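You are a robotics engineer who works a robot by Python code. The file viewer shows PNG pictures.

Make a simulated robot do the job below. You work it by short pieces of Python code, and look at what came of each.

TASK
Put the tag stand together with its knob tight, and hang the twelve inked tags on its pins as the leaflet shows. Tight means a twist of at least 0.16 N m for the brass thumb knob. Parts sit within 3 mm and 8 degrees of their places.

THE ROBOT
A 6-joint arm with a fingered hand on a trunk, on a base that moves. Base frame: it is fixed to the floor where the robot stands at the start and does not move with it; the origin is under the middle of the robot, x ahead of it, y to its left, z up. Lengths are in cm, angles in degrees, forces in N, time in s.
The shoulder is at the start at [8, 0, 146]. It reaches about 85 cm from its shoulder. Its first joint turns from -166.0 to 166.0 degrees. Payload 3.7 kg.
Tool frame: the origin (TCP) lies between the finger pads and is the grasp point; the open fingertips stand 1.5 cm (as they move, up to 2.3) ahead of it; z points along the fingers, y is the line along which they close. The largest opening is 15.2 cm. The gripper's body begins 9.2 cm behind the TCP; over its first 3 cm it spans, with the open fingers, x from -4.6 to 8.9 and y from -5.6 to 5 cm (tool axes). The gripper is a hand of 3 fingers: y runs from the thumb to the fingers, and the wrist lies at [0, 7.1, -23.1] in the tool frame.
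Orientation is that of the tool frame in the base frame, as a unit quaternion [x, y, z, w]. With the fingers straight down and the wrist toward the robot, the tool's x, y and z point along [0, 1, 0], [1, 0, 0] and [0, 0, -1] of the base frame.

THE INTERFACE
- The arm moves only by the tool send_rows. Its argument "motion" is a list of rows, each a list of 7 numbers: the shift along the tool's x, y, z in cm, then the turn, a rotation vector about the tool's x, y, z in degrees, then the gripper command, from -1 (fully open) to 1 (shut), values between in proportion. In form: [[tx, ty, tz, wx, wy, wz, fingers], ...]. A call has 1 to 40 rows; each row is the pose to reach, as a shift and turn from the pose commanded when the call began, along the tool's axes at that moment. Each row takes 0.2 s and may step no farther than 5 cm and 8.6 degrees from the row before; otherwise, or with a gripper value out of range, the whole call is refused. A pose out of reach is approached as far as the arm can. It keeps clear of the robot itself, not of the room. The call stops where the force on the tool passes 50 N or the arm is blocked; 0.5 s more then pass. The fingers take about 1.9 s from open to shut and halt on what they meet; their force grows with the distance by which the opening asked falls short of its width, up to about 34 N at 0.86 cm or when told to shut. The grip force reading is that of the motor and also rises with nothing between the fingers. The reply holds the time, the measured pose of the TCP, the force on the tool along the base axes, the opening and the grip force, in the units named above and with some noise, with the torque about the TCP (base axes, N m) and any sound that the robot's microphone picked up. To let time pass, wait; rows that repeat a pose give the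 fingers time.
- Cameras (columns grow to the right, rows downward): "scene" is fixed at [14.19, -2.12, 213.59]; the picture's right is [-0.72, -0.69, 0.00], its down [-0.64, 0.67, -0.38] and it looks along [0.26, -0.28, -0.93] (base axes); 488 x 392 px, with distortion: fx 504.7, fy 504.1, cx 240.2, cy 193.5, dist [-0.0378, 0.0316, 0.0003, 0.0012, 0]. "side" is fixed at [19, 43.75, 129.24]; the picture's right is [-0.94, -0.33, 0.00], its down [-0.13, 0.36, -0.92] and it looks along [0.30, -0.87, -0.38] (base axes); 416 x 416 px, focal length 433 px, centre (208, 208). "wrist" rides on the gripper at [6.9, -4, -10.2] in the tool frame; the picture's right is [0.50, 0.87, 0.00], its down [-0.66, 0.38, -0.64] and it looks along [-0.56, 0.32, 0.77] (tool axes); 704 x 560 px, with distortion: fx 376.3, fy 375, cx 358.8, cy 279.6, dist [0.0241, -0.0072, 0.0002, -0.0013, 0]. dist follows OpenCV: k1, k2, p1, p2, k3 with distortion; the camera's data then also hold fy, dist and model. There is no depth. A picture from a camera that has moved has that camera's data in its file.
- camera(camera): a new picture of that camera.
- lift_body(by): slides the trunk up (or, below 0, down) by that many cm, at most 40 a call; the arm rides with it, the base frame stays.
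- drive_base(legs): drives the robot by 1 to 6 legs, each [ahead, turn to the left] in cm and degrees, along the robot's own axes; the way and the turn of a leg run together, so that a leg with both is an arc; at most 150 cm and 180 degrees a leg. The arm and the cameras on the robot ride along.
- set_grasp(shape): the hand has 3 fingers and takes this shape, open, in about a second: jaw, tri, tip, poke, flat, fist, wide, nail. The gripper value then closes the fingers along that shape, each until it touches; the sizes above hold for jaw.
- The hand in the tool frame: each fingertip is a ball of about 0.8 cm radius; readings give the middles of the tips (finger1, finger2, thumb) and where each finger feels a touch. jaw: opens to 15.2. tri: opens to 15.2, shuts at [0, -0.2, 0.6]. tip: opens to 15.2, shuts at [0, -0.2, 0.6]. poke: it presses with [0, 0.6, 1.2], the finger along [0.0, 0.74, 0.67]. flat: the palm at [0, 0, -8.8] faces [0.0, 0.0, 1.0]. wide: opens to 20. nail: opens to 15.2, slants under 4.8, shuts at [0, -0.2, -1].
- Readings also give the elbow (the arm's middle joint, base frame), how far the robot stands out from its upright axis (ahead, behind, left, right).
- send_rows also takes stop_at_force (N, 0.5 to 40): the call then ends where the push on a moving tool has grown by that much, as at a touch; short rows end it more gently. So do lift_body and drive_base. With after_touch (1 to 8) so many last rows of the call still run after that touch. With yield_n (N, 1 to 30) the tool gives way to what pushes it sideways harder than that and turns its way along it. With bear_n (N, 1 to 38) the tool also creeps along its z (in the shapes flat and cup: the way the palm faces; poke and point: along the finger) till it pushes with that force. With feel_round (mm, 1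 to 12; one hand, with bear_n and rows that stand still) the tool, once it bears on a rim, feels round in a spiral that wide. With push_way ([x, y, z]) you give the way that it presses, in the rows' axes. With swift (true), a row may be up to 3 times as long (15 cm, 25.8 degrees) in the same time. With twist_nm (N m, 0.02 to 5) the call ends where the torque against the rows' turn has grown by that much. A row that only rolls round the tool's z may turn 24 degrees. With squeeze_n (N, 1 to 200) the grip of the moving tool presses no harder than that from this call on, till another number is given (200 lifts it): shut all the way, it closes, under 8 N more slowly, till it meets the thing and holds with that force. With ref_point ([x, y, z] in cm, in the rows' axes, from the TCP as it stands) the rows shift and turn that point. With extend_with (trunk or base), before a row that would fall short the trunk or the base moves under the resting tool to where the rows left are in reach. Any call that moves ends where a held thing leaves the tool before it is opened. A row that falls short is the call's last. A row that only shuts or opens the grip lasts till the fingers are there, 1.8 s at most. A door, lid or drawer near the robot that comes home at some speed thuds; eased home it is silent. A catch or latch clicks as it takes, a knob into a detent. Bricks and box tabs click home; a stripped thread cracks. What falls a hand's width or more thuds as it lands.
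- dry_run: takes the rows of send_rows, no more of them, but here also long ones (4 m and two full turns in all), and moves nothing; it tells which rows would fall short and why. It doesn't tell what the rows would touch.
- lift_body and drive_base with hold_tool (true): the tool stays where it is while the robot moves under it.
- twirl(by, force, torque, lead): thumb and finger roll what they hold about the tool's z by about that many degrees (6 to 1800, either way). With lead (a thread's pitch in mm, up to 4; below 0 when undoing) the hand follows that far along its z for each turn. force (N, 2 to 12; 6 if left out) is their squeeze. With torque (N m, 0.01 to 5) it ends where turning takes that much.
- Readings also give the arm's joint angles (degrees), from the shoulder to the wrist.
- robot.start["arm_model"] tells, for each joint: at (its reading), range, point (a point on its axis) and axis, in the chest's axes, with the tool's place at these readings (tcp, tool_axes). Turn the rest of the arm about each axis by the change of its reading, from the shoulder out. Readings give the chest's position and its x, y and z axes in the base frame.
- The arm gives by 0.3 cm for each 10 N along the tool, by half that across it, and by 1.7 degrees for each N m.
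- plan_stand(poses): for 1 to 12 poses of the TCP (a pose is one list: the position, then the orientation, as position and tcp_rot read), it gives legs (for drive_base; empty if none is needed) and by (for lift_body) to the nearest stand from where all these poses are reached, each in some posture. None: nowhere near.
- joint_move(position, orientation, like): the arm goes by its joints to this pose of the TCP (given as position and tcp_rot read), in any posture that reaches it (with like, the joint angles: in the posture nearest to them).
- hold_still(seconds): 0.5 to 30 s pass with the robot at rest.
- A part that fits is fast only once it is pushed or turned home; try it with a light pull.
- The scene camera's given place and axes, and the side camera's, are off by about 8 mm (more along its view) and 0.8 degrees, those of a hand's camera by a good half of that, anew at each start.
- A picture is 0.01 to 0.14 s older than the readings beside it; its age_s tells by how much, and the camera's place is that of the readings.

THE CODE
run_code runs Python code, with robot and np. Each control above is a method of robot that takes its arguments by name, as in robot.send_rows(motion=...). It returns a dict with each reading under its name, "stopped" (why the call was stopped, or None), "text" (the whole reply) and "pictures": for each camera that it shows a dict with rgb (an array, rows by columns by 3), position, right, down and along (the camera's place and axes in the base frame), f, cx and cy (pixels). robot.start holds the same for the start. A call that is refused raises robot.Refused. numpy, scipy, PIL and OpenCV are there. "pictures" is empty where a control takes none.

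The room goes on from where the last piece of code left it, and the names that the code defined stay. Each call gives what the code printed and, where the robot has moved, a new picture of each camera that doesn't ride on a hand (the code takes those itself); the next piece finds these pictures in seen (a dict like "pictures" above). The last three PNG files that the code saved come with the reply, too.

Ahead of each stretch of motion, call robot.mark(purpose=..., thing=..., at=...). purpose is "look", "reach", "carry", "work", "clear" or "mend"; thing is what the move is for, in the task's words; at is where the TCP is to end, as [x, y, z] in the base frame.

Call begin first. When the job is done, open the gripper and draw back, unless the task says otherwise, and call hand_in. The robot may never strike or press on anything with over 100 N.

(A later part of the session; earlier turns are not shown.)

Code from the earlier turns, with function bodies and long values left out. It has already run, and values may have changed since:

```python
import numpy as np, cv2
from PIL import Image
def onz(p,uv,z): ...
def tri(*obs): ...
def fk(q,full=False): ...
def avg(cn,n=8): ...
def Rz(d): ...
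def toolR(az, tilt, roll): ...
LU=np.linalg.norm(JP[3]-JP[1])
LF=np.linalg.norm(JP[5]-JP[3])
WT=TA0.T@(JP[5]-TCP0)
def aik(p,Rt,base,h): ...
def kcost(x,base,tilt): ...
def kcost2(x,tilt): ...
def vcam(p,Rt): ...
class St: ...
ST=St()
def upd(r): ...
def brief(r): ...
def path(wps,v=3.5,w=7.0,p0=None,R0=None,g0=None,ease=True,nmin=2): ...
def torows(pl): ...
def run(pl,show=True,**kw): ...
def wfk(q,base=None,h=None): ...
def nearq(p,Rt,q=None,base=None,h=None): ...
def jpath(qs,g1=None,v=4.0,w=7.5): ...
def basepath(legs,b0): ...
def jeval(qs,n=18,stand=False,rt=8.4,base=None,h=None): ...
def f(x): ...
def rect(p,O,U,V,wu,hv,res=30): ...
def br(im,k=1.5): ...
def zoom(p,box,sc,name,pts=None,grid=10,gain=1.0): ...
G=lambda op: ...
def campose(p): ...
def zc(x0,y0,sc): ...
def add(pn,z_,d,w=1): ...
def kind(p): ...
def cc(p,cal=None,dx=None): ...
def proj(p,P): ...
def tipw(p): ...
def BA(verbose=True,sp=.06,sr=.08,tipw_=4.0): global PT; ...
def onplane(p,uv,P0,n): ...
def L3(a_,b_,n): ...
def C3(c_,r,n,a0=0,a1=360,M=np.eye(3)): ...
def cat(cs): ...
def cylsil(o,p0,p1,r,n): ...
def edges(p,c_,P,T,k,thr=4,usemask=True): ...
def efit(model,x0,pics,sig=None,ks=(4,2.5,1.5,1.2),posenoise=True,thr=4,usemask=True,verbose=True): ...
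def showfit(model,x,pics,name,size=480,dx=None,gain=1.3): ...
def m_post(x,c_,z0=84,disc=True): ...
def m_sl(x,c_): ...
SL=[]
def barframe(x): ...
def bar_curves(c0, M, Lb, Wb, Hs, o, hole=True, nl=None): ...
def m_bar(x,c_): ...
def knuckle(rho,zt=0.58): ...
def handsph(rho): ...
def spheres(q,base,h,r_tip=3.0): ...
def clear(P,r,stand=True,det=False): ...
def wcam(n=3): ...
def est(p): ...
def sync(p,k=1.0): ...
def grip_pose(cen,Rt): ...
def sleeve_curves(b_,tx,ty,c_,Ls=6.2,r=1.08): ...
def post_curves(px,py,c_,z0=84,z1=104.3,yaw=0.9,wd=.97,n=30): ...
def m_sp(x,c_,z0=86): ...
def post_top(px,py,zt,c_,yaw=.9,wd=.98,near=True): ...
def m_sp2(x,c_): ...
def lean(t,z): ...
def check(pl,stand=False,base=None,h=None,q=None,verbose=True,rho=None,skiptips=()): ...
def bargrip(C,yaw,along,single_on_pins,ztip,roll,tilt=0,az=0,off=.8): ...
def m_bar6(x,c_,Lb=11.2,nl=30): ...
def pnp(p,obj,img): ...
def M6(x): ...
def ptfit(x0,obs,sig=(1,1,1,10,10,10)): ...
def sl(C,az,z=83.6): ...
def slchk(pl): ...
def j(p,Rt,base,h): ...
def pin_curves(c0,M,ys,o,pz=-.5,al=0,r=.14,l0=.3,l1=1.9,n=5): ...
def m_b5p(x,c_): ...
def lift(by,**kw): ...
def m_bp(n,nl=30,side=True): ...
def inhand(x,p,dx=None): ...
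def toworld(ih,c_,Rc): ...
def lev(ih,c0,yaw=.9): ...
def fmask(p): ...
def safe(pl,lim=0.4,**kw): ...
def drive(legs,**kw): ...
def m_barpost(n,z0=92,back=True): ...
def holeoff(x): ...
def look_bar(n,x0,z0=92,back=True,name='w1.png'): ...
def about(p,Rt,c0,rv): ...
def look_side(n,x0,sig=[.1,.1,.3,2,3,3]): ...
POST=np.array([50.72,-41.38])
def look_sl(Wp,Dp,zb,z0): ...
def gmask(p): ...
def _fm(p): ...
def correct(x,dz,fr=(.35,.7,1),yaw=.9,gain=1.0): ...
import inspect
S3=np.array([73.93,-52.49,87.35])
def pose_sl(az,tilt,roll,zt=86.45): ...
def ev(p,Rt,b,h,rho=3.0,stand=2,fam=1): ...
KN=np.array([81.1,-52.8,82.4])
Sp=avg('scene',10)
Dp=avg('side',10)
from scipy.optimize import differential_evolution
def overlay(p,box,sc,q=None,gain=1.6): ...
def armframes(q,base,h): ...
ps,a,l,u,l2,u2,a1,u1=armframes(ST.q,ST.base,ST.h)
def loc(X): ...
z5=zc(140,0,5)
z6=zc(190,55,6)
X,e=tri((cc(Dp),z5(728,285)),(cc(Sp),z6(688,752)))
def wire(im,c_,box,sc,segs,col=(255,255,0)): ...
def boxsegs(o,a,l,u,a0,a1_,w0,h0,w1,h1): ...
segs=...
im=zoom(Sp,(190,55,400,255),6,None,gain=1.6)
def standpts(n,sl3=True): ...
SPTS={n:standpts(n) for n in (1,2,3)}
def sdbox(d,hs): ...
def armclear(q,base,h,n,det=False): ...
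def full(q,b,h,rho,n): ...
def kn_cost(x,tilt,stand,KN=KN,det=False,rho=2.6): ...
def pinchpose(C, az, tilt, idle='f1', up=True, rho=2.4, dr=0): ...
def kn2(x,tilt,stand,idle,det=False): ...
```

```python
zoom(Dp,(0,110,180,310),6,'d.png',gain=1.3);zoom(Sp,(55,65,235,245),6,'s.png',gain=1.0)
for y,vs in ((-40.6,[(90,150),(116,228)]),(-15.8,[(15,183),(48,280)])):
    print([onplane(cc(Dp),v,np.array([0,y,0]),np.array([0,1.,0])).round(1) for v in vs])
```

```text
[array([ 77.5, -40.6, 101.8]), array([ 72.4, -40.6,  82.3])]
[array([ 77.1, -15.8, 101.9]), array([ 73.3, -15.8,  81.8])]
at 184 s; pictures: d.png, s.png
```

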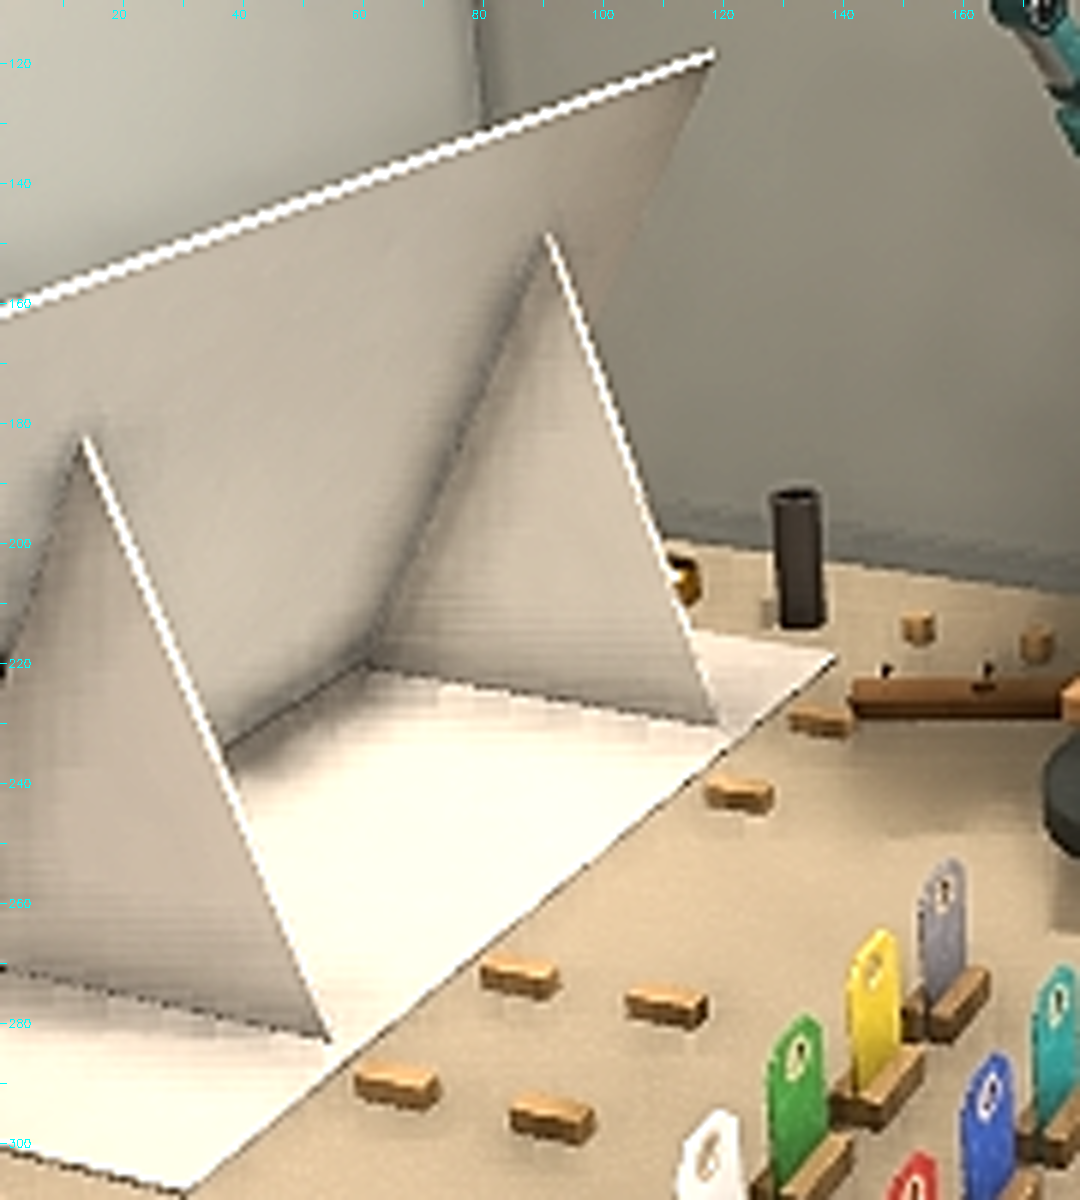

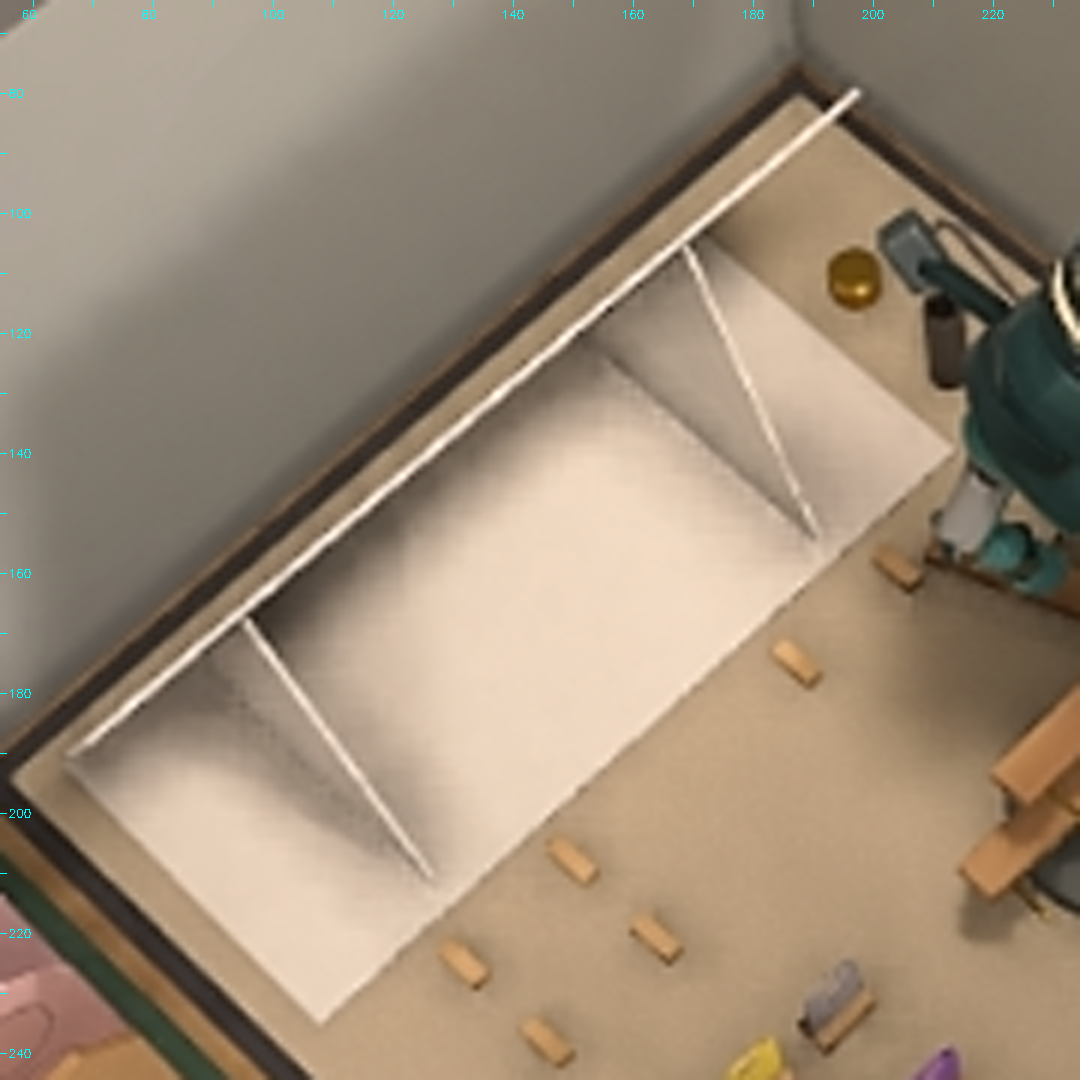

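```python
def dstrut(P,y0=-40.6):
    n_=np.array([-20.6,5.8]);n_=n_/np.linalg.norm(n_)
    e=np.c_[np.abs(P[:,1]-y0)-.15,(P[:,0]-71.7)*n_[0]+(P[:,2]-81.2)*n_[1]]
    e=np.c_[e,P[:,2]-102]
    return np.linalg.norm(np.maximum(e,0),axis=1)+np.minimum(e.max(1),0)
def full(q,b,h,rho,n):
    P,r_=spheres(q,b,h,rho);dd=clear(P,r_,stand=0,det=True);r2=r_.copy();r2[:15]=-50
    d2=clear(P,r2,stand=abs(n),det=True);dd['post']=d2['post'];dd['bars']=d2['bars']
    s=dstrut(P)-r_;dd['strut']=(round(float(s.min()),1),int(s.argmin()))
    s=P[:27,2]-r_[:27]-81.05-np.r_[[0]*6,[1.5]*6,[0]*15];dd['table2']=(round(float(s.min()),1),int(s.argmin()))
    o={k:v[0] for k,v in dd.items()};o.update(armclear(q,b,h,n,True));return o,{k:v[1] for k,v in dd.items()}
for idle in ('th','f2','f1'):
  for tilt in (35,45,55,65):
    r_=differential_evolution(kn2,[(3,7),(-32,-5),(-64,30),(100,140),(-65,-20),(-4,4)],args=(tilt,3,idle),maxiter=40,popsize=10,seed=1,polish=False,tol=0)
    print(idle,tilt,r_.x.round(1),kn2(r_.x,tilt,3,idle,det=True))
```

```text
th 35 [  6.4 -15.5  -2.2 103.1 -48.6  -1.4] (-0.3, ([21.0, 70.0, 0.0, 36.0, -42.0, -41.0, -138.0], {'easel': (0.3, 40), 'table': (0.1, 30), 'tags': (2.3, 6), 'strut': (1.0, 18), 'table2': (3.0, 26), 'fore': (0.5, None), 'block': (0.3, None), 'elbow': (0.8, None), 'upper': (3.4, None)}, 59.5))
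th 45 [  6.4 -10.1 -18.  108.7 -48.4   1.9] (-0.3, ([7.0, 64.0, 0.0, 29.0, -70.0, -24.0, -111.0], {'easel': (1.5, 40), 'table': (0.0, 39), 'strut': (0.3, 17), 'table2': (2.4, 26), 'fore': (0.3, None), 'block': (0.7, None), 'elbow': (3.4, None)}, 60.2))
th 55 [  7.  -16.6 -14.2 118.  -46.2  -2. ] (-0.1, ([5.0, 51.0, 0.0, 29.0, -117.0, -32.0, -60.0], {'easel': (2.5, 43), 'table': (-0.0, 30), 'strut': (0.4, 17), 'table2': (1.3, 26), 'fore': (0.1, None), 'block': (1.2, None), 'elbow': (3.3, None)}, 60.2))
th 65 [  5.8 -19.6 -58.4 107.6 -43.4   0.6] (-0.1, ([-48.0, 49.0, 0.0, 45.0, -110.0, -33.0, -77.0], {'easel': (2.5, 44), 'table': (-0.0, 39), 'tags': (0.7, 6), 'strut': (0.2, 16), 'table2': (0.1, 6), 'fore': (0.1, None), 'block': (1.3, None)}, 58.4))
f2 35 [  6.7 -31.7 -15.7 104.  -20.2   4. ] (2.3, ([-7.0, 78.0, 0.0, 28.0, -38.0, -98.0, -50.0], {'easel': (-2.3, 15), 'table': (0.0, 30), 'strut': (1.1, 15), 'table2': (2.9, 26), 'block': (-2.3, None), 'elbow': (-2.3, None), 'upper': (-1.2, None)}, 60.2))
f2 45 [  6.6 -25.1 -14.2 112.3 -23.4  -1. ] (0.8, ([1.0, 65.0, 0.0, 35.0, -36.0, -85.0, -38.0], {'easel': (0.8, 15), 'table': (0.1, 48), 'strut': (2.2, 15), 'table2': (2.4, 26), 'fore': (1.3, None), 'block': (-0.8, None), 'elbow': (-0.8, None), 'upper': (0.4, None)}, 59.7))
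f2 55 [  6.2 -24.1  15.5 104.9 -27.7   0.5] (-0.1, ([33.0, 65.0, 0.0, 46.0, -39.0, -86.0, -39.0], {'easel': (2.6, 35), 'table': (0.1, 30), 'tags': (3.1, 6), 'strut': (2.8, 18), 'table2': (0.2, 19), 'fore': (0.2, None), 'block': (0.1, None), 'elbow': (0.1, None), 'upper': (1.7, None)}, 58.3))
f2 65 [  5.7 -30.5 -23.5 113.  -25.9   3.2] (2.1, ([-18.0, 47.0, 0.0, 59.0, -48.0, -81.0, -25.0], {'easel': (2.6, 35), 'table': (-2.1, 19), 'strut': (3.0, 22), 'table2': (-2.1, 19), 'fore': (-1.0, None), 'block': (-1.5, None), 'elbow': (2.6, None)}, 56.0))
f1 35 [  6.4 -31.3 -42.2 111.3 -32.8  -2.5] (0.4, ([-26.0, 68.0, 0.0, 35.0, 30.0, -80.0, 69.0], {'easel': (-0.4, 20), 'table': (0.1, 39), 'strut': (3.0, 20), 'fore': (-0.1, None), 'block': (-0.2, None), 'elbow': (-0.4, None), 'upper': (1.0, None)}, 59.7))
f1 45 [  5.3 -31.7 -56.9 114.5 -20.5   1.4] (0.0, ([-42.0, 65.0, 0.0, 30.0, 33.0, -74.0, 47.0], {'easel': (0.1, 19), 'table': (0.1, 48), 'strut': (1.7, 20), 'fore': (-0.0, None), 'block': (0.0, None), 'elbow': (1.2, None)}, 60.1))
f1 55 [  6.6 -31.9 -58.2 125.4 -20.   -2.6] (0.0, ([-43.0, 52.0, 0.0, 30.0, 42.0, -53.0, 32.0], {'easel': (1.9, 19), 'table': (-0.0, 39), 'strut': (1.4, 20), 'fore': (-0.0, None), 'block': (-0.0, None)}, 60.1))
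f1 65 [  4.4 -30.7 -40.6 114.7 -23.3  -3.9] (0.5, ([-24.0, 44.0, 0.0, 62.0, 35.0, -63.0, 45.0], {'table': (-0.1, 38), 'strut': (0.5, 20), 'fore': (-0.5, None), 'block': (2.3, None)}, 55.5))
at 184 s; pictures: none, as the robot has not moved
```

```python
print(robot.start['stands out'],robot.start['joint angles'],robot.start['position'],ST.r['stands out'])
im0=robot.start['pictures']
Image.fromarray(np.hstack([cv2.resize(br(im0['scene']['rgb'],1.5),None,fx=1.5,fy=1.5),cv2.resize(br(Sp['rgb'],1.5),None,fx=1.5,fy=1.5)])).save('s.png')
for z in (0,5,8): print(z,[onz(cc(Sp),u,z).round(1) for u in ((292,255),(328,288),(296,248),(358,303))])
```

```text
[27.3, 26.8, 30.4, 56.3] [73.8, 38.0, 0.0, 70.5, -42.7, -114.4, -90.1] [14.76, -47.73, 103.16] [38.4, 26.8, 47.2, 30.4]
0 [array([ 39.3, -61. ,   0. ]), array([ 18.4, -60.7,   0. ]), array([ 40.1, -64.7,   0. ]), array([  5. , -64.5,   0. ])]
5 [array([ 38.7, -59.7,   5. ]), array([ 18.3, -59.3,   5. ]), array([ 39.5, -63.2,   5. ]), array([  5.2, -63.1,   5. ])]
8 [array([ 38.3, -58.8,   8. ]), array([ 18.2, -58.5,   8. ]), array([ 39.2, -62.3,   8. ]), array([  5.4, -62.2,   8. ])]
at 184 s; pictures: s.png
```

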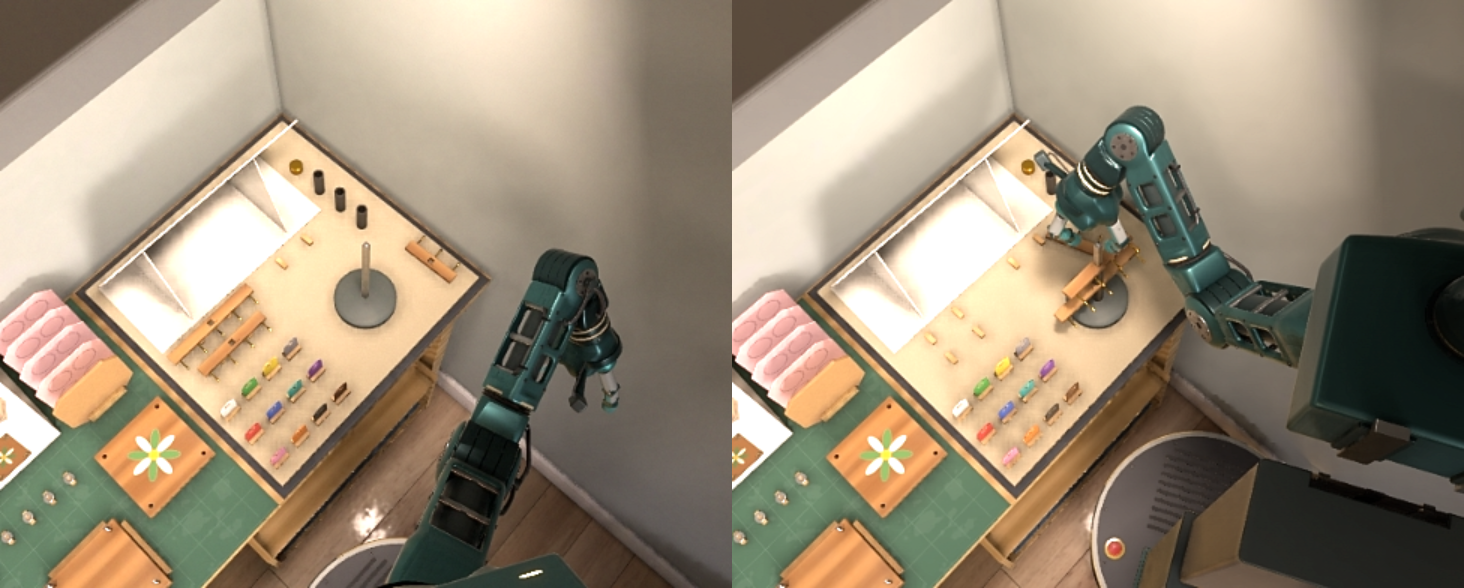

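```python
for bx,by,hd in ((6.3,-31.0,-20),(6.3,-31.0,-30),(5.7,-30.5,-20),(5.7,-30.5,-30)):
  for tilt in (50,56,62):
    r_=differential_evolution(lambda x:kn2([bx,by,hd,*x],tilt,2,'f1'),[(105,140),(-30,10),(-4,4)],maxiter=25,popsize=10,seed=1,polish=False,tol=0)
    print(bx,by,hd,tilt,r_.x.round(1),kn2([bx,by,hd,*r_.x],tilt,2,'f1',det=True))
def ev2(p,Rt,b,h,rho,n):
    o=[]
    for q in aik(p,Rt,b,h):
        if q[5]>0: continue
        dd,ii=full(q,b,h,rho,n);o.append((q.round(0).tolist(),{k:(v,ii.get(k)) for k,v in dd.items() if v<3.5}))
    return o
b=(6.3,-31,-22)
for h in (126,129,132): print('sleeve',h,ev2(*pose_sl(-20,10,215),b,h,2.8,-2))
for h in (124,127,130,133): print('short',h,ev2(np.array([62.4,-47,82.4]),toolR(0,0,291),b,h,3.2,2))
```

```text
6.3 -31.0 -20 50 [124.  -12.9   3.3] (-1.7, ([3.0, 55.0, 0.0, 29.0, 39.0, -70.0, 23.0], {'wall': (2.6, 15), 'easel': (2.2, 26), 'table': (-0.0, 48), 'strut': (1.7, 20), 'fore': (1.7, None), 'block': (2.3, None)}, 60.2))
6.3 -31.0 -20 56 [ 1.285e+02 -2.140e+01 -1.000e-01] (-0.9, ([1.0, 48.0, 0.0, 29.0, 44.0, -53.0, 24.0], {'easel': (2.2, 19), 'table': (0.1, 39), 'strut': (0.9, 20), 'fore': (0.9, None), 'block': (2.5, None)}, 60.1))
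6.3 -31.0 -20 62 [124.7  -3.8   3.8] (-0.5, ([6.0, 51.0, 0.0, 29.0, 48.0, -67.0, 1.0], {'wall': (0.5, 15), 'easel': (2.9, 26), 'table': (-0.1, 48), 'strut': (2.4, 19), 'fore': (0.5, None), 'block': (0.8, None)}, 60.2))
6.3 -31.0 -30 50 [123.8 -12.9   2.8] (-1.7, ([-9.0, 56.0, 0.0, 28.0, 39.0, -69.0, 24.0], {'wall': (2.6, 15), 'easel': (2.2, 26), 'table': (-0.0, 48), 'strut': (1.7, 20), 'fore': (1.7, None), 'block': (2.3, None)}, 60.2))
6.3 -31.0 -30 56 [124.4  -7.3   2.7] (-1.2, ([-7.0, 53.0, 0.0, 28.0, 44.0, -68.0, 13.0], {'wall': (1.3, 15), 'easel': (2.4, 26), 'table': (-0.0, 48), 'strut': (2.0, 19), 'fore': (1.2, None), 'block': (1.8, None)}, 60.2))
6.3 -31.0 -30 62 [114.9  -2.7   3.9] (-0.2, ([-5.0, 49.0, 0.0, 55.0, 44.0, -84.0, 19.0], {'wall': (0.2, 15), 'easel': (2.9, 26), 'table': (-0.1, 48), 'strut': (2.5, 19), 'fore': (0.3, None), 'block': (0.2, None), 'elbow': (3.2, None)}, 56.8))
5.7 -30.5 -20 50 [123.5 -17.    3. ] (-1.4, ([2.0, 56.0, 0.0, 28.0, 38.0, -67.0, 28.0], {'easel': (1.8, 19), 'table': (-0.0, 48), 'strut': (1.4, 20), 'fore': (1.4, None), 'block': (2.2, None)}, 60.2))
5.7 -30.5 -20 56 [122.1  -5.9   2.4] (-0.6, ([5.0, 56.0, 0.0, 28.0, 44.0, -72.0, 12.0], {'wall': (0.9, 15), 'easel': (2.5, 26), 'table': (-0.0, 48), 'strut': (2.2, 19), 'fore': (0.6, None), 'block': (1.3, None)}, 60.2))
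5.7 -30.5 -20 62 [113.6  -2.6   3.3] (-0.1, ([7.0, 51.0, 0.0, 53.0, 45.0, -86.0, 18.0], {'wall': (0.1, 15), 'easel': (2.9, 26), 'table': (-0.1, 48), 'strut': (2.6, 19), 'fore': (0.1, None), 'block': (0.1, None), 'elbow': (2.8, None)}, 57.2))
5.7 -30.5 -30 50 [123.6 -17.8   2.3] (-1.4, ([-10.0, 56.0, 0.0, 28.0, 38.0, -65.0, 30.0], {'easel': (1.6, 19), 'table': (0.0, 48), 'strut': (1.4, 20), 'fore': (1.4, None), 'block': (2.2, None)}, 60.2))
5.7 -30.5 -30 56 [122.6  -7.1   3.3] (-0.8, ([-7.0, 55.0, 0.0, 29.0, 43.0, -70.0, 13.0], {'wall': (1.3, 15), 'easel': (2.4, 26), 'table': (-0.0, 48), 'strut': (2.0, 19), 'fore': (0.8, None), 'block': (1.3, None)}, 60.2))
5.7 -30.5 -30 62 [113.9  -3.    3.2] (-0.2, ([-5.0, 51.0, 0.0, 53.0, 44.0, -84.0, 19.0], {'wall': (0.2, 15), 'easel': (2.9, 26), 'table': (-0.1, 48), 'strut': (2.5, 19), 'fore': (0.2, None), 'block': (0.3, None), 'elbow': (3.2, None)}, 57.1))
sleeve 126 [([1.0, 50.0, 0.0, 52.0, 35.0, -72.0, 117.0], {'wall': (2.7, 15), 'easel': (2.1, 40), 'fore': (2.9, None)})]
sleeve 129 [([1.0, 50.0, 0.0, 46.0, 37.0, -67.0, 113.0], {'wall': (2.7, 15), 'easel': (2.1, 40)})]
sleeve 132 [([1.0, 51.0, 0.0, 37.0, 39.0, -61.0, 108.0], {'wall': (2.7, 15), 'easel': (2.1, 40)})]
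short 124 []
short 127 []
short 130 [([-1.0, 53.0, 0.0, 30.0, 30.0, -109.0, 52.0], {'table': (-0.1, 39), 'fore': (2.6, None), 'block': (2.4, None)})]
short 133 []
at 184 s; pictures: none, as the robot has not moved
```

```python
def check2(pl,n,base=None,h=None,q=None,rho=None,lim=3.0,ret=False):
    base=ST.base if base is None else base;h=ST.h if h is None else h;q=ST.q if q is None else q
    worst={};qs=[];bad=False
    for i,(p,Rt,g) in enumerate(pl):
        sol=aik(p,Rt,base,h)
        if not sol: print('row',i,'no IK',p.round(1));bad=True;continue
        qn=min(sol,key=lambda x:np.abs(x-q).max())
        if np.abs(qn-q).max()>25 and i: print('row',i,'jump',q.round(0),qn.round(0));bad=True
        q=qn;qs.append(q);dd,ii=full(q,base,h,max(0.8+7.6*(1-g)/2,rho or 0),n)
        for k,v in dd.items():
            if k not in worst or v<worst[k][0]: worst[k]=(v,ii.get(k),i)
    qs=np.array(qs)
    if len(qs): print(len(pl),'rows; qmin',qs.min(0).round(0),'qmax',qs.max(0).round(0),'end',q.round(0),'\n  ',{k:v for k,v in worst.items() if v[0]<lim})
    check2.q=q;check2.w=worst
    return not bad
RS=toolR(-20,10,215);pm=np.array([66,-51.2,110.])
pl=path([(ST.cp+[4,-2,.8],None),(pm,RS,G(3.8))],v=4.0)
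pl=path([(pm,RS,G(3.8))],v=3.5)
ok=check2(pl,-2)
for hd in (-55,-45,-35,-25): print(ev2(pm,RS,(6,-30.8,hd),147.7,2.7,-2))
for dh in (5,10,15,18.5): print(dh,ev2(pm-[0,0,dh],RS,(6.3,-31,-25),147.7-dh,2.7,-2))
```

```text
8 rows; qmin [ -52.   27.    0.   75.   32. -111.  126.] qmax [-45.  41.   0. 102.  37. -81. 128.] end [-45.  41.   0.  75.  32. -81. 128.] 
   {'post': (2.5, 39, 0)}
[([-35.0, 38.0, 0.0, 79.0, 32.0, -83.0, 128.0], {})]
[([-24.0, 37.0, 0.0, 81.0, 33.0, -84.0, 128.0], {})]
[([-12.0, 36.0, 0.0, 83.0, 33.0, -86.0, 127.0], {})]
[([-0.0, 36.0, 0.0, 83.0, 34.0, -87.0, 126.0], {})]
5 [([-1.0, 36.0, 0.0, 84.0, 34.0, -87.0, 126.0], {'easel': (3.4, 44)})]
10 [([-1.0, 36.0, 0.0, 84.0, 34.0, -87.0, 126.0], {})]
15 [([-1.0, 36.0, 0.0, 84.0, 34.0, -87.0, 126.0], {})]
18.5 [([-1.0, 36.0, 0.0, 84.0, 34.0, -87.0, 126.0], {})]
at 184 s; pictures: none, as the robot has not moved
```

```python
robot.mark(purpose='reach',thing='third sleeve',at=[73.8,-52.5,87.1])
r=run(pl)
r=drive([[0.9,38.7]],hold_tool=True);brief(r);print(r['robot x, y, heading'],r['stands out'])
```

```text
{'stopped': None, 'time_s': 186.6, 'position': [65.96, -51.35, 110.21], 'contact_force': [-0.7, -0.6, -0.3], 'moment': [-0.04, 0.0, -0.02], 'opening': 3.81, 'grasp_force': 0.1, 'fingertips': [[2.42, 1.4, 0.6], [-2.42, 1.45, 0.62], [-0.02, -2.71, 0.59]], 'joint angles': [-44.5, 40.5, 0.0, 75.1, 31.8, -80.8, 127.8], 'chest position': [5.68, -30.48, 147.66]}
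    joints allow a turn about the tool's z of: [40.0, -80.0]
  err [-0.04 -0.15  0.21] [ 0.14 -0.15 -0.12]
drive None [  6.33 -31.   -25.83] [ 65.68 -52.14 109.97] 147.45 192.8
{'stopped': None, 'time_s': 192.8, 'position': [65.68, -52.14, 109.97], 'contact_force': [-0.9, 0.7, 0.4], 'moment': [0.0, 0.01, -0.01], 'opening': 3.81, 'grasp_force': 0.2, 'fingertips': [[2.42, 1.4, 0.6], [-2.42, 1.45, 0.62], [-0.02, -2.71, 0.59]], 'joint angles': [-0.4, 35.6, 0.0, 84.6, 34.4, -87.3, 126.4], 'chest position': [6.33, -31.0, 147.45]}
[6.13, -31.08, -25.8] [71.4, 26.8, 30.4, 30.4]
at 193 s; pictures: scene, side
```

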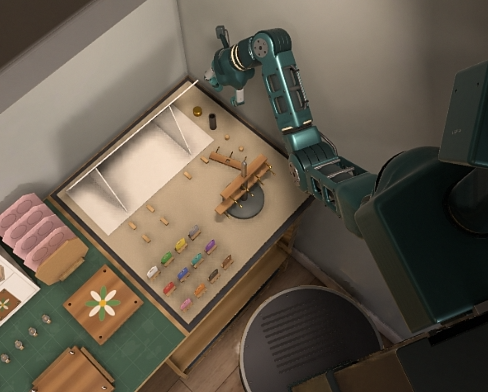

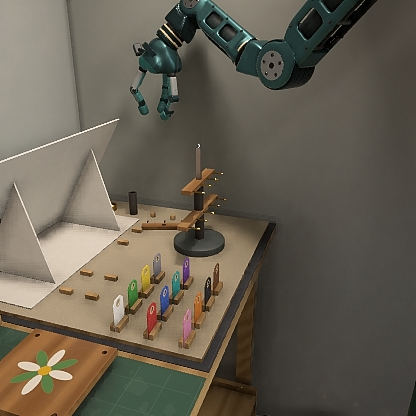

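```python
Wk1=wcam(5);Image.fromarray(Wk1['rgb']).save('w1.png')
print(proj(cc(Wk1),np.array([KN,S3])))
for dh in (0,5,10,15,18.0): print(dh,ev2(ST.p-[0,0,dh],ST.R,ST.base,ST.h-dh,2.7,-2))
```

```text
[[280.36794272 -67.24273472]
 [314.23338388  31.25258248]]
0 [([-0.0, 36.0, 0.0, 84.0, 34.0, -87.0, 126.0], {'wall': (3.2, 15)})]
5 [([-0.0, 36.0, 0.0, 84.0, 34.0, -87.0, 126.0], {'wall': (3.2, 15)})]
10 [([-0.0, 36.0, 0.0, 84.0, 34.0, -87.0, 126.0], {'wall': (3.2, 15)})]
15 [([-0.0, 36.0, 0.0, 84.0, 34.0, -87.0, 126.0], {'wall': (3.2, 15)})]
18.0 [([-0.0, 36.0, 0.0, 84.0, 34.0, -87.0, 126.0], {'wall': (3.2, 15)})]
at 193 s; pictures: w1.png
```

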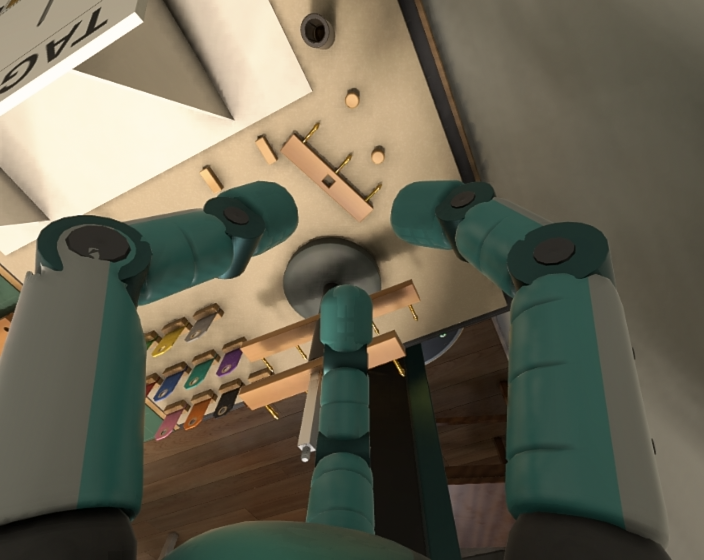

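```python
print('easel corner',tri((cc(Wk1),(136,9)),(cc(Dp),(118.5,118.5)),(cc(Sp),(197.5,80))))
r=lift(-18.0)
pg,Rg=pose_sl(-20,10,215);print(pg)
ph=pg+[-1.3,0,2.7]
pl=path([(ph,Rg,G(3.8))],v=2.0)
ok=check2(pl,-2)
assert ok and min(v[0] for k,v in check2.w.items())>1
r=run(pl)
Wp=wcam();Dp=avg('side',5);Image.fromarray(Wp['rgb']).save('w1.png')
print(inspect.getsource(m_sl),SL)
```

```text
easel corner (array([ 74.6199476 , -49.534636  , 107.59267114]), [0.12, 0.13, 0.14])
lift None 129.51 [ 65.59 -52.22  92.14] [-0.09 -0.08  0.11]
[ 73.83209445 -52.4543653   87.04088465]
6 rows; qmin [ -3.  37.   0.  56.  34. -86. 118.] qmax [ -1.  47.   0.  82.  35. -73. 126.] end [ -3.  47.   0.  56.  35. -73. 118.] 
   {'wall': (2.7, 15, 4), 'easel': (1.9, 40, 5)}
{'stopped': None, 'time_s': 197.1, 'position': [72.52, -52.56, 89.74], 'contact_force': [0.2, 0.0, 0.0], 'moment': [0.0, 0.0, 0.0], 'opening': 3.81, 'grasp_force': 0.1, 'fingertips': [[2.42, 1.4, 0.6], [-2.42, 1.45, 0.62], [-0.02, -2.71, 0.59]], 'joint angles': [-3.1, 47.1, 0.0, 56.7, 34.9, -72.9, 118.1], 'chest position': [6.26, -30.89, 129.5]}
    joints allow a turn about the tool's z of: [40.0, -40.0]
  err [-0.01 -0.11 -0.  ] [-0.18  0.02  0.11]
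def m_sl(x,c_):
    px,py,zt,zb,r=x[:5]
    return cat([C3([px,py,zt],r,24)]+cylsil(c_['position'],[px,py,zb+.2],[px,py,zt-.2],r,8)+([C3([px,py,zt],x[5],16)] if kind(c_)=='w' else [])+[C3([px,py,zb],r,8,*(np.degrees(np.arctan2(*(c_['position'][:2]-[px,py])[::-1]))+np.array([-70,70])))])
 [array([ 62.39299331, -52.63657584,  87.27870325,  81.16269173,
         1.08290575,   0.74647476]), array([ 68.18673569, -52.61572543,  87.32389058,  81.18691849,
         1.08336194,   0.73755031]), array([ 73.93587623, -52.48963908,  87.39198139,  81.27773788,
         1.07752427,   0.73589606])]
at 197 s; pictures: scene, side, w1.png
```

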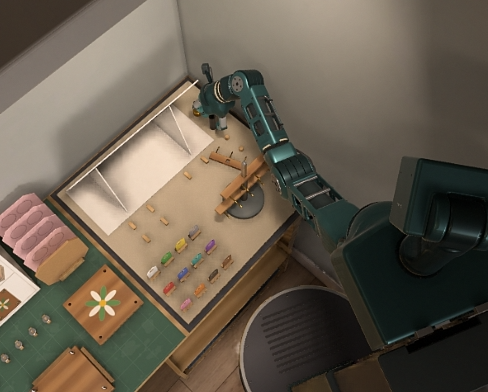

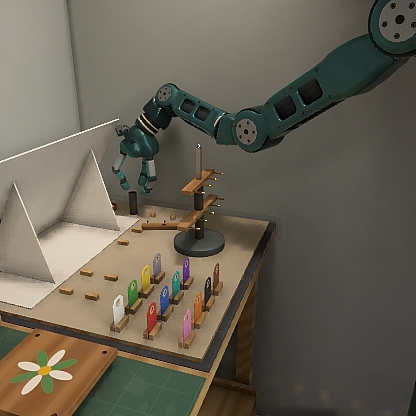

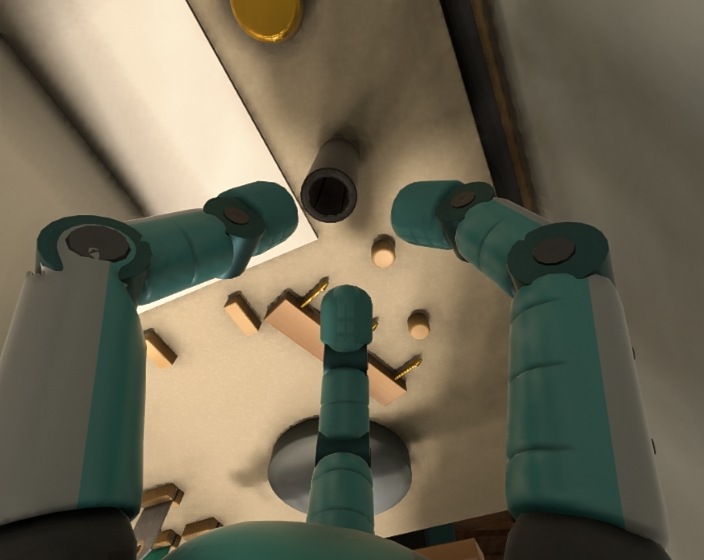

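```python
xs=efit(m_sl,SL[2],[Wp,Dp],sig=[.3,.3,.1,.1,.02,.02]);showfit(m_sl,xs,[Wp,Dp],'w1.png',600,dx=efit.dx);print(efit.dx.round(2),est(Wp)[0],ST.cp)
Wk2=Wp
zoom(Wp,(215,0,325,60),10,'w2.png',gain=1.3)
```

```text
x [74.036, -52.481, 87.419, 81.289, 1.063, 0.762] 
 sd [0.056, 0.06, 0.055, 0.065, 0.006, 0.007] [(60, 64, 0.15), (48, 48, 0.23)]
[[-0.   -0.01  0.01 -0.01  0.04  0.03]
 [ 0.01 -0.   -0.    0.    0.   -0.  ]] [ 72.48470077 -52.54418581  89.72294902] [ 72.53209445 -52.4543653   89.74088465]
at 197 s; pictures: w1.png, w2.png
```

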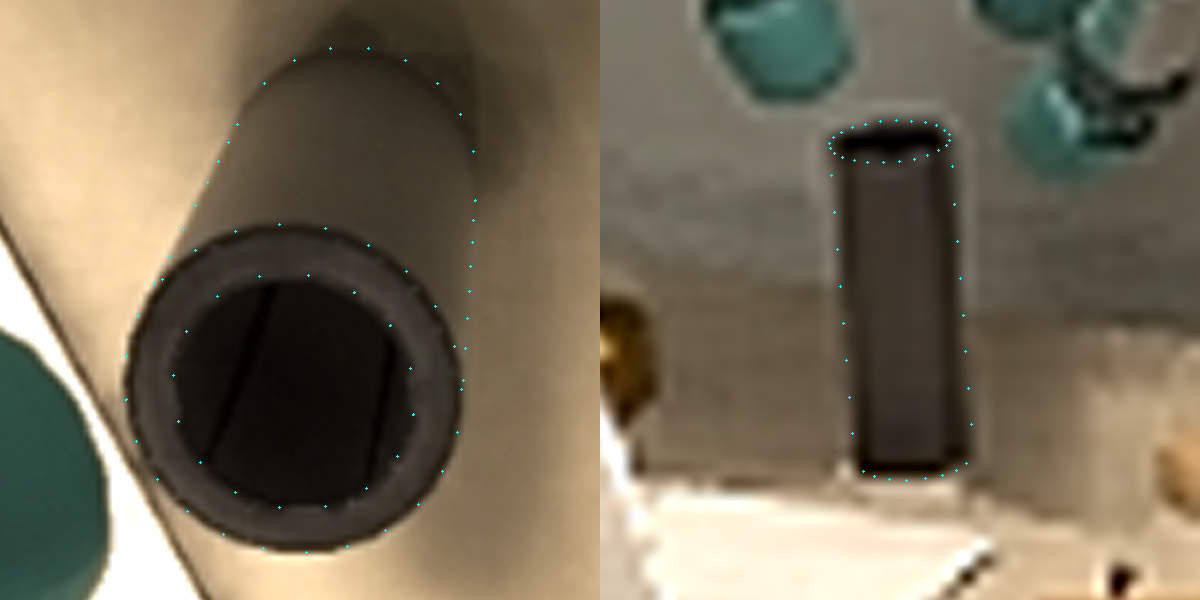

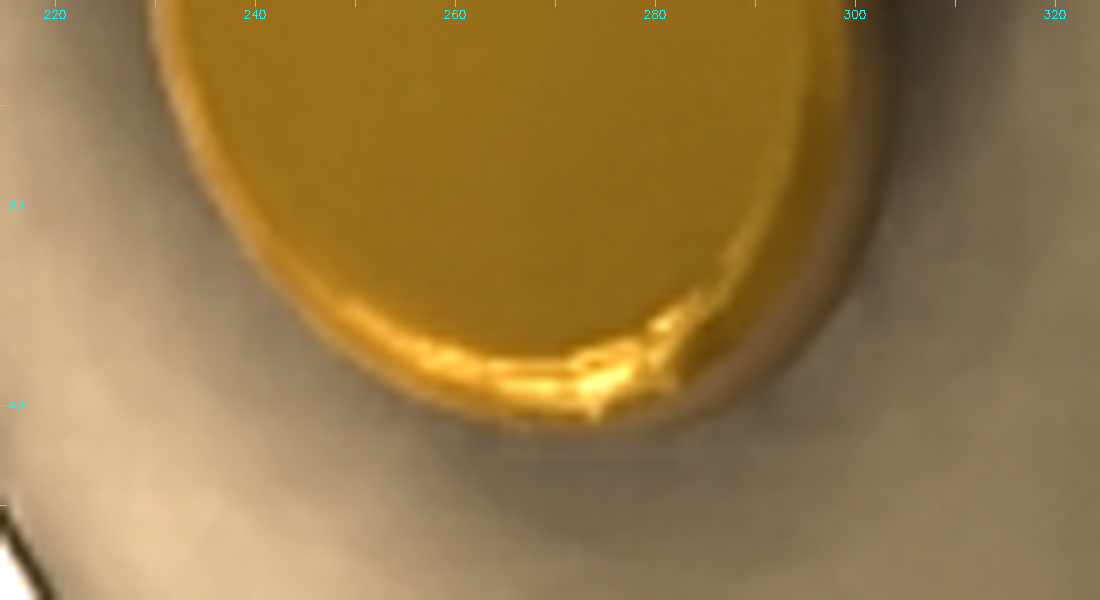

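```python
S3=np.array([74.02,-52.48,87.35]);pg,Rg=pose_sl(-20,10,215);pg=pg+[0.03,0.07,0]
pl=path([(pg+[-.35,0,1.6],Rg,G(3.7)),(pg,Rg,G(3.4))],v=1.2,ease=False)
pl+=[pl[-1]]
ok=check2(pl,-2);assert ok and min(v[0] for k,v in check2.w.items())>.8
r=run(pl,stop_at_force=6)
Wp=wcam();Image.fromarray(Wp['rgb']).save('w1.png')
xs2=efit(m_sl,xs,[Wp],sig=[.3,.3,.05,.05,.01,.01]);e_=est(Wp);print('tip centre',e_[0]+e_[1]@[0,0,.6])
```

```text
4 rows; qmin [ -4.  49.   0.  43.  36. -70. 113.] qmax [ -4.  51.   0.  51.  37. -65. 116.] end [ -4.  51.   0.  43.  37. -65. 113.] 
   {'wall': (2.8, 15, 0), 'easel': (1.5, 40, 0)}
{'stopped': None, 'time_s': 198.9, 'position': [73.82, -52.43, 87.12], 'contact_force': [0.4, 0.1, -0.5], 'moment': [-0.04, -0.03, 0.01], 'opening': 3.29, 'grasp_force': 0.1, 'fingertips': [[2.23, 1.23, 0.56], [-2.12, 1.25, 0.6], [-0.04, -2.51, 0.71]], 'joint angles': [-3.8, 50.0, 0.0, 44.6, 36.7, -65.1, 112.9], 'chest position': [6.24, -30.89, 129.5]}
    joints allow a turn about the tool's z of: [40.0, -20.0]
  err [-0.13 -0.06  0.08] [-0.12 -0.15 -0.04]
x [74.077, -52.541, 87.383, 81.304, 1.062, 0.757] 
 sd [0.065, 0.063, 0.036, 0.044, 0.005, 0.006] [(63, 64, 0.17)]
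tip centre [ 73.89250777 -52.48888128  86.43307864]
at 199 s; pictures: scene, side, w1.png
```

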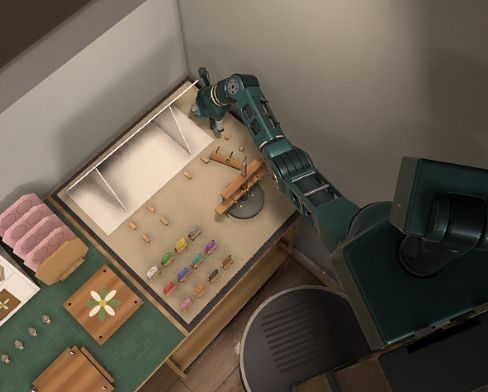

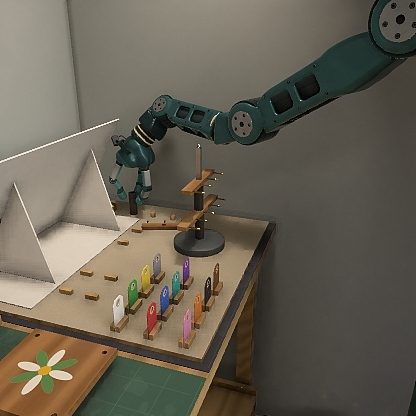

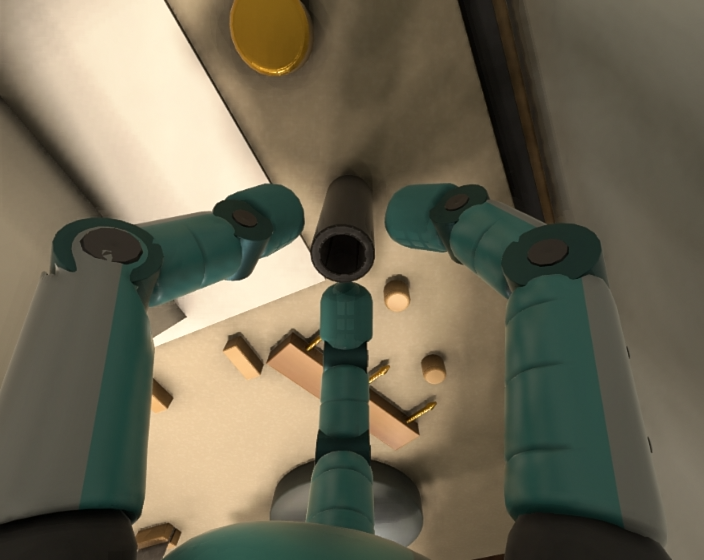

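```python
Wk3=Wp
def m_kn(x,c_):
    px,py,zt,zb,r=x[:5];o=c_['position'];a0=np.degrees(np.arctan2(*(o[:2]-[px,py])[::-1]))
    return cat([C3([px,py,zt-.08],r-.03,24,a0+95,a0+265),C3([px,py,zb+.08],r-.03,16,a0-80,a0+80)]+cylsil(o,[px,py,zb+.3],[px,py,zt-.3],r,4))
xk=efit(m_kn,[81.1,-52.8,82.6,81.1,1.3],[Wk3,Wk2,Sp],sig=[.5,.5,.4,.05,.2],ks=(8,5,3,1.5,1.2),thr=3);showfit(m_kn,xk,[Wk3,Wk2,Sp],'w2.png',480,dx=efit.dx)
p1=ST.cp+[.14,-.03,0]
r=run([(p1,ST.cR,ST.g),(p1,ST.cR,1),(p1,ST.cR,1),(p1,ST.cR,1)],squeeze_n=6)
Wp=wcam();Image.fromarray(Wp['rgb']).save('w1.png')
```

```text
x [81.161, -52.686, 82.604, 81.08, 1.351] 
 sd [0.05, 0.043, 0.122, 0.048, 0.019] [(27, 48, 0.48), (17, 48, 0.29), (48, 48, 0.09)]
{'stopped': None, 'time_s': 200.4, 'position': [73.91, -52.55, 86.94], 'contact_force': [0.0, -0.1, 0.0], 'moment': [0.0, 0.0, 0.0], 'opening': 1.57, 'grasp_force': 6.4, 'fingertips': [[1.5, 0.87, 0.65], [-1.53, 0.91, 0.5], [0.07, -1.4, 0.55]], 'joint angles': [-3.8, 50.6, 0.0, 43.5, 36.9, -64.6, 112.6], 'chest position': [6.25, -30.9, 129.5]}
    mean force: [-0.08, 0.13, 0.26]
    touch: [[0.92, 0.72, 0.48], [-1.09, 0.61, 0.8], [-0.05, -0.82, 0.6]]
    joints allow a turn about the tool's z of: [40.0, -20.0]
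  err [-0.18 -0.15 -0.1 ] [-0.07 -0.04  0.01]
at 200 s; pictures: scene, side, w2.png, w1.png
```

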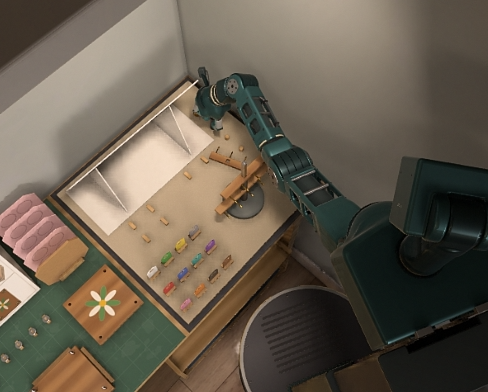

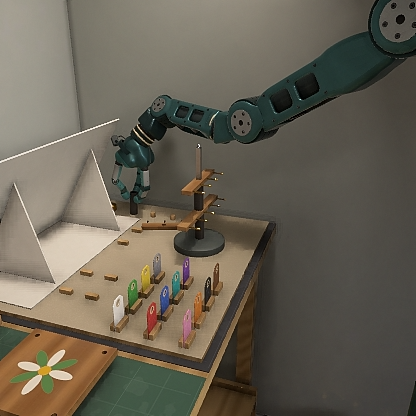

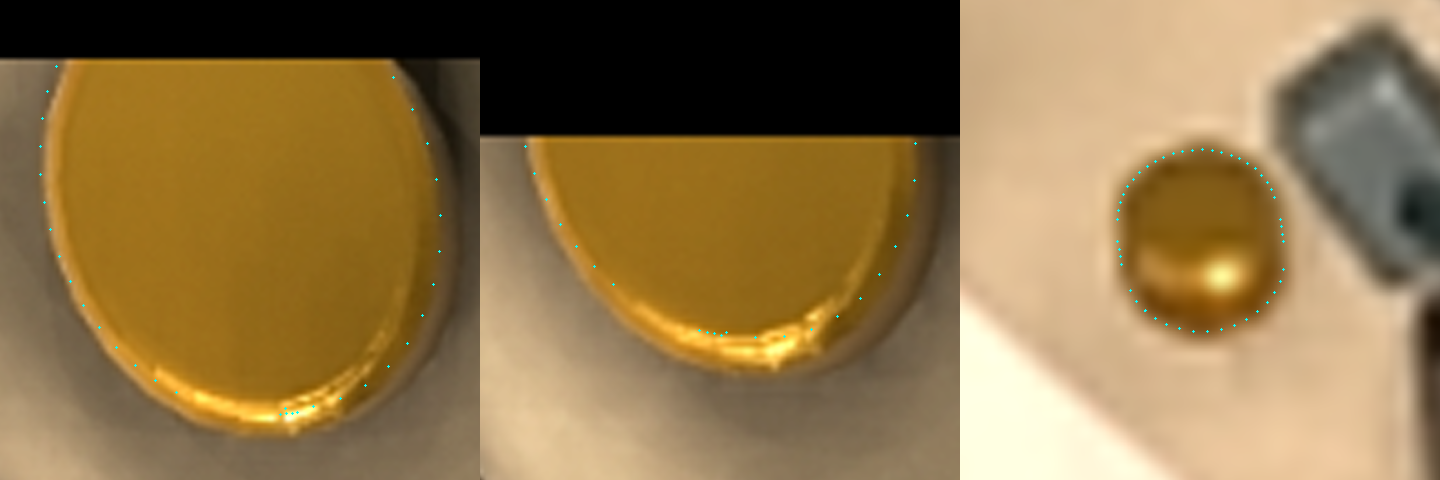

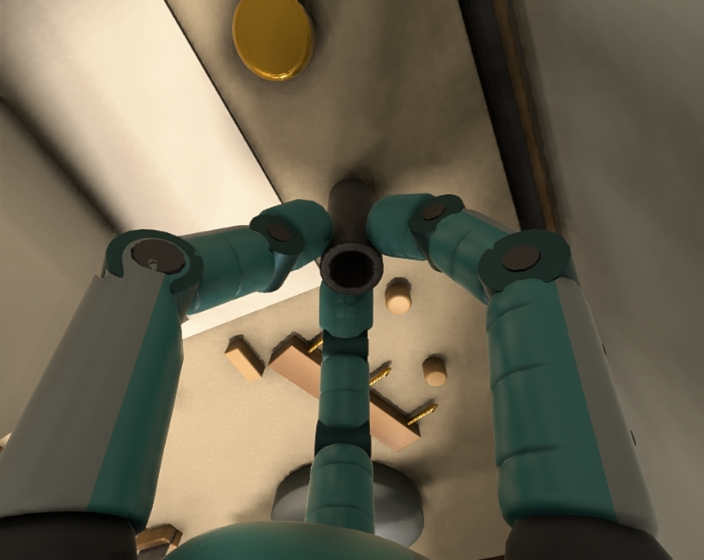

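```python
robot.mark(purpose='carry',thing='third sleeve',at=[50.6,-41.4,103.4])
p0=ST.cp.copy()
pl=path([(p0+[0,0,1.0],None),(p0+[-.15,0,1.7],None),(p0+[-3,.2,3.4],None),(np.array([64,-49,95.]),None)],v=2.2)
ok=check2(pl,-2,rho=1.8);assert ok and min(v[0] for k,v in check2.w.items())>.8
r=run(pl)
assert not r['stopped']
r=lift(17.7)
Wp=wcam();Dp=avg('side',5)
def m_s6(x,c_): return cat(sleeve_curves(x[:3],x[3],x[4],c_,Ls=6.27,r=1.09))
x=efit(m_s6,[*ST.p[:2],ST.p[2]-5.85,0,0],[Wp,Dp],sig=[.5,.5,.3,5,5],ks=(10,6,4,2.5,1.5,1.2),thr=2.5);showfit(m_s6,x,[Wp,Dp],'w1.png',600,dx=efit.dx,gain=1.6)
```

```text
9 rows; qmin [ -4.  34.   0.  44.  34. -94. 113.] qmax [ -2.  51.   0.  95.  37. -66. 132.] end [ -3.  34.   0.  95.  34. -94. 132.] 
   {'wall': (2.7, 15, 0), 'easel': (1.2, 40, 1)}
{'stopped': None, 'time_s': 202.6, 'position': [64.12, -48.99, 95.1], 'contact_force': [0.6, 0.1, 0.3], 'moment': [0.05, 0.0, 0.0], 'opening': 1.57, 'grasp_force': 5.8, 'fingertips': [[1.5, 0.87, 0.65], [-1.53, 0.91, 0.5], [0.07, -1.4, 0.55]], 'joint angles': [-3.2, 33.8, 0.0, 95.3, 33.2, -93.9, 132.3], 'chest position': [6.23, -30.89, 129.5]}
    touch: [[0.87, 0.73, 0.47], [-1.03, 0.6, 0.67], [-0.17, -0.79, 0.56]]
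    joints allow a turn about the tool's z of: [40.0, -40.0]
  err [0.12 0.01 0.1 ] [-0.12 -0.15 -0.04]
lift None 147.42 [ 63.97 -49.09 112.53] [-0.03 -0.09 -0.39]
x [64.048, -49.163, 106.704, -0.508, -3.754] 
 sd [0.056, 0.063, 0.059, 0.127, 0.159] [(48, 76, 0.16), (40, 40, 0.12)]
at 205 s; pictures: scene, side, w1.png
```

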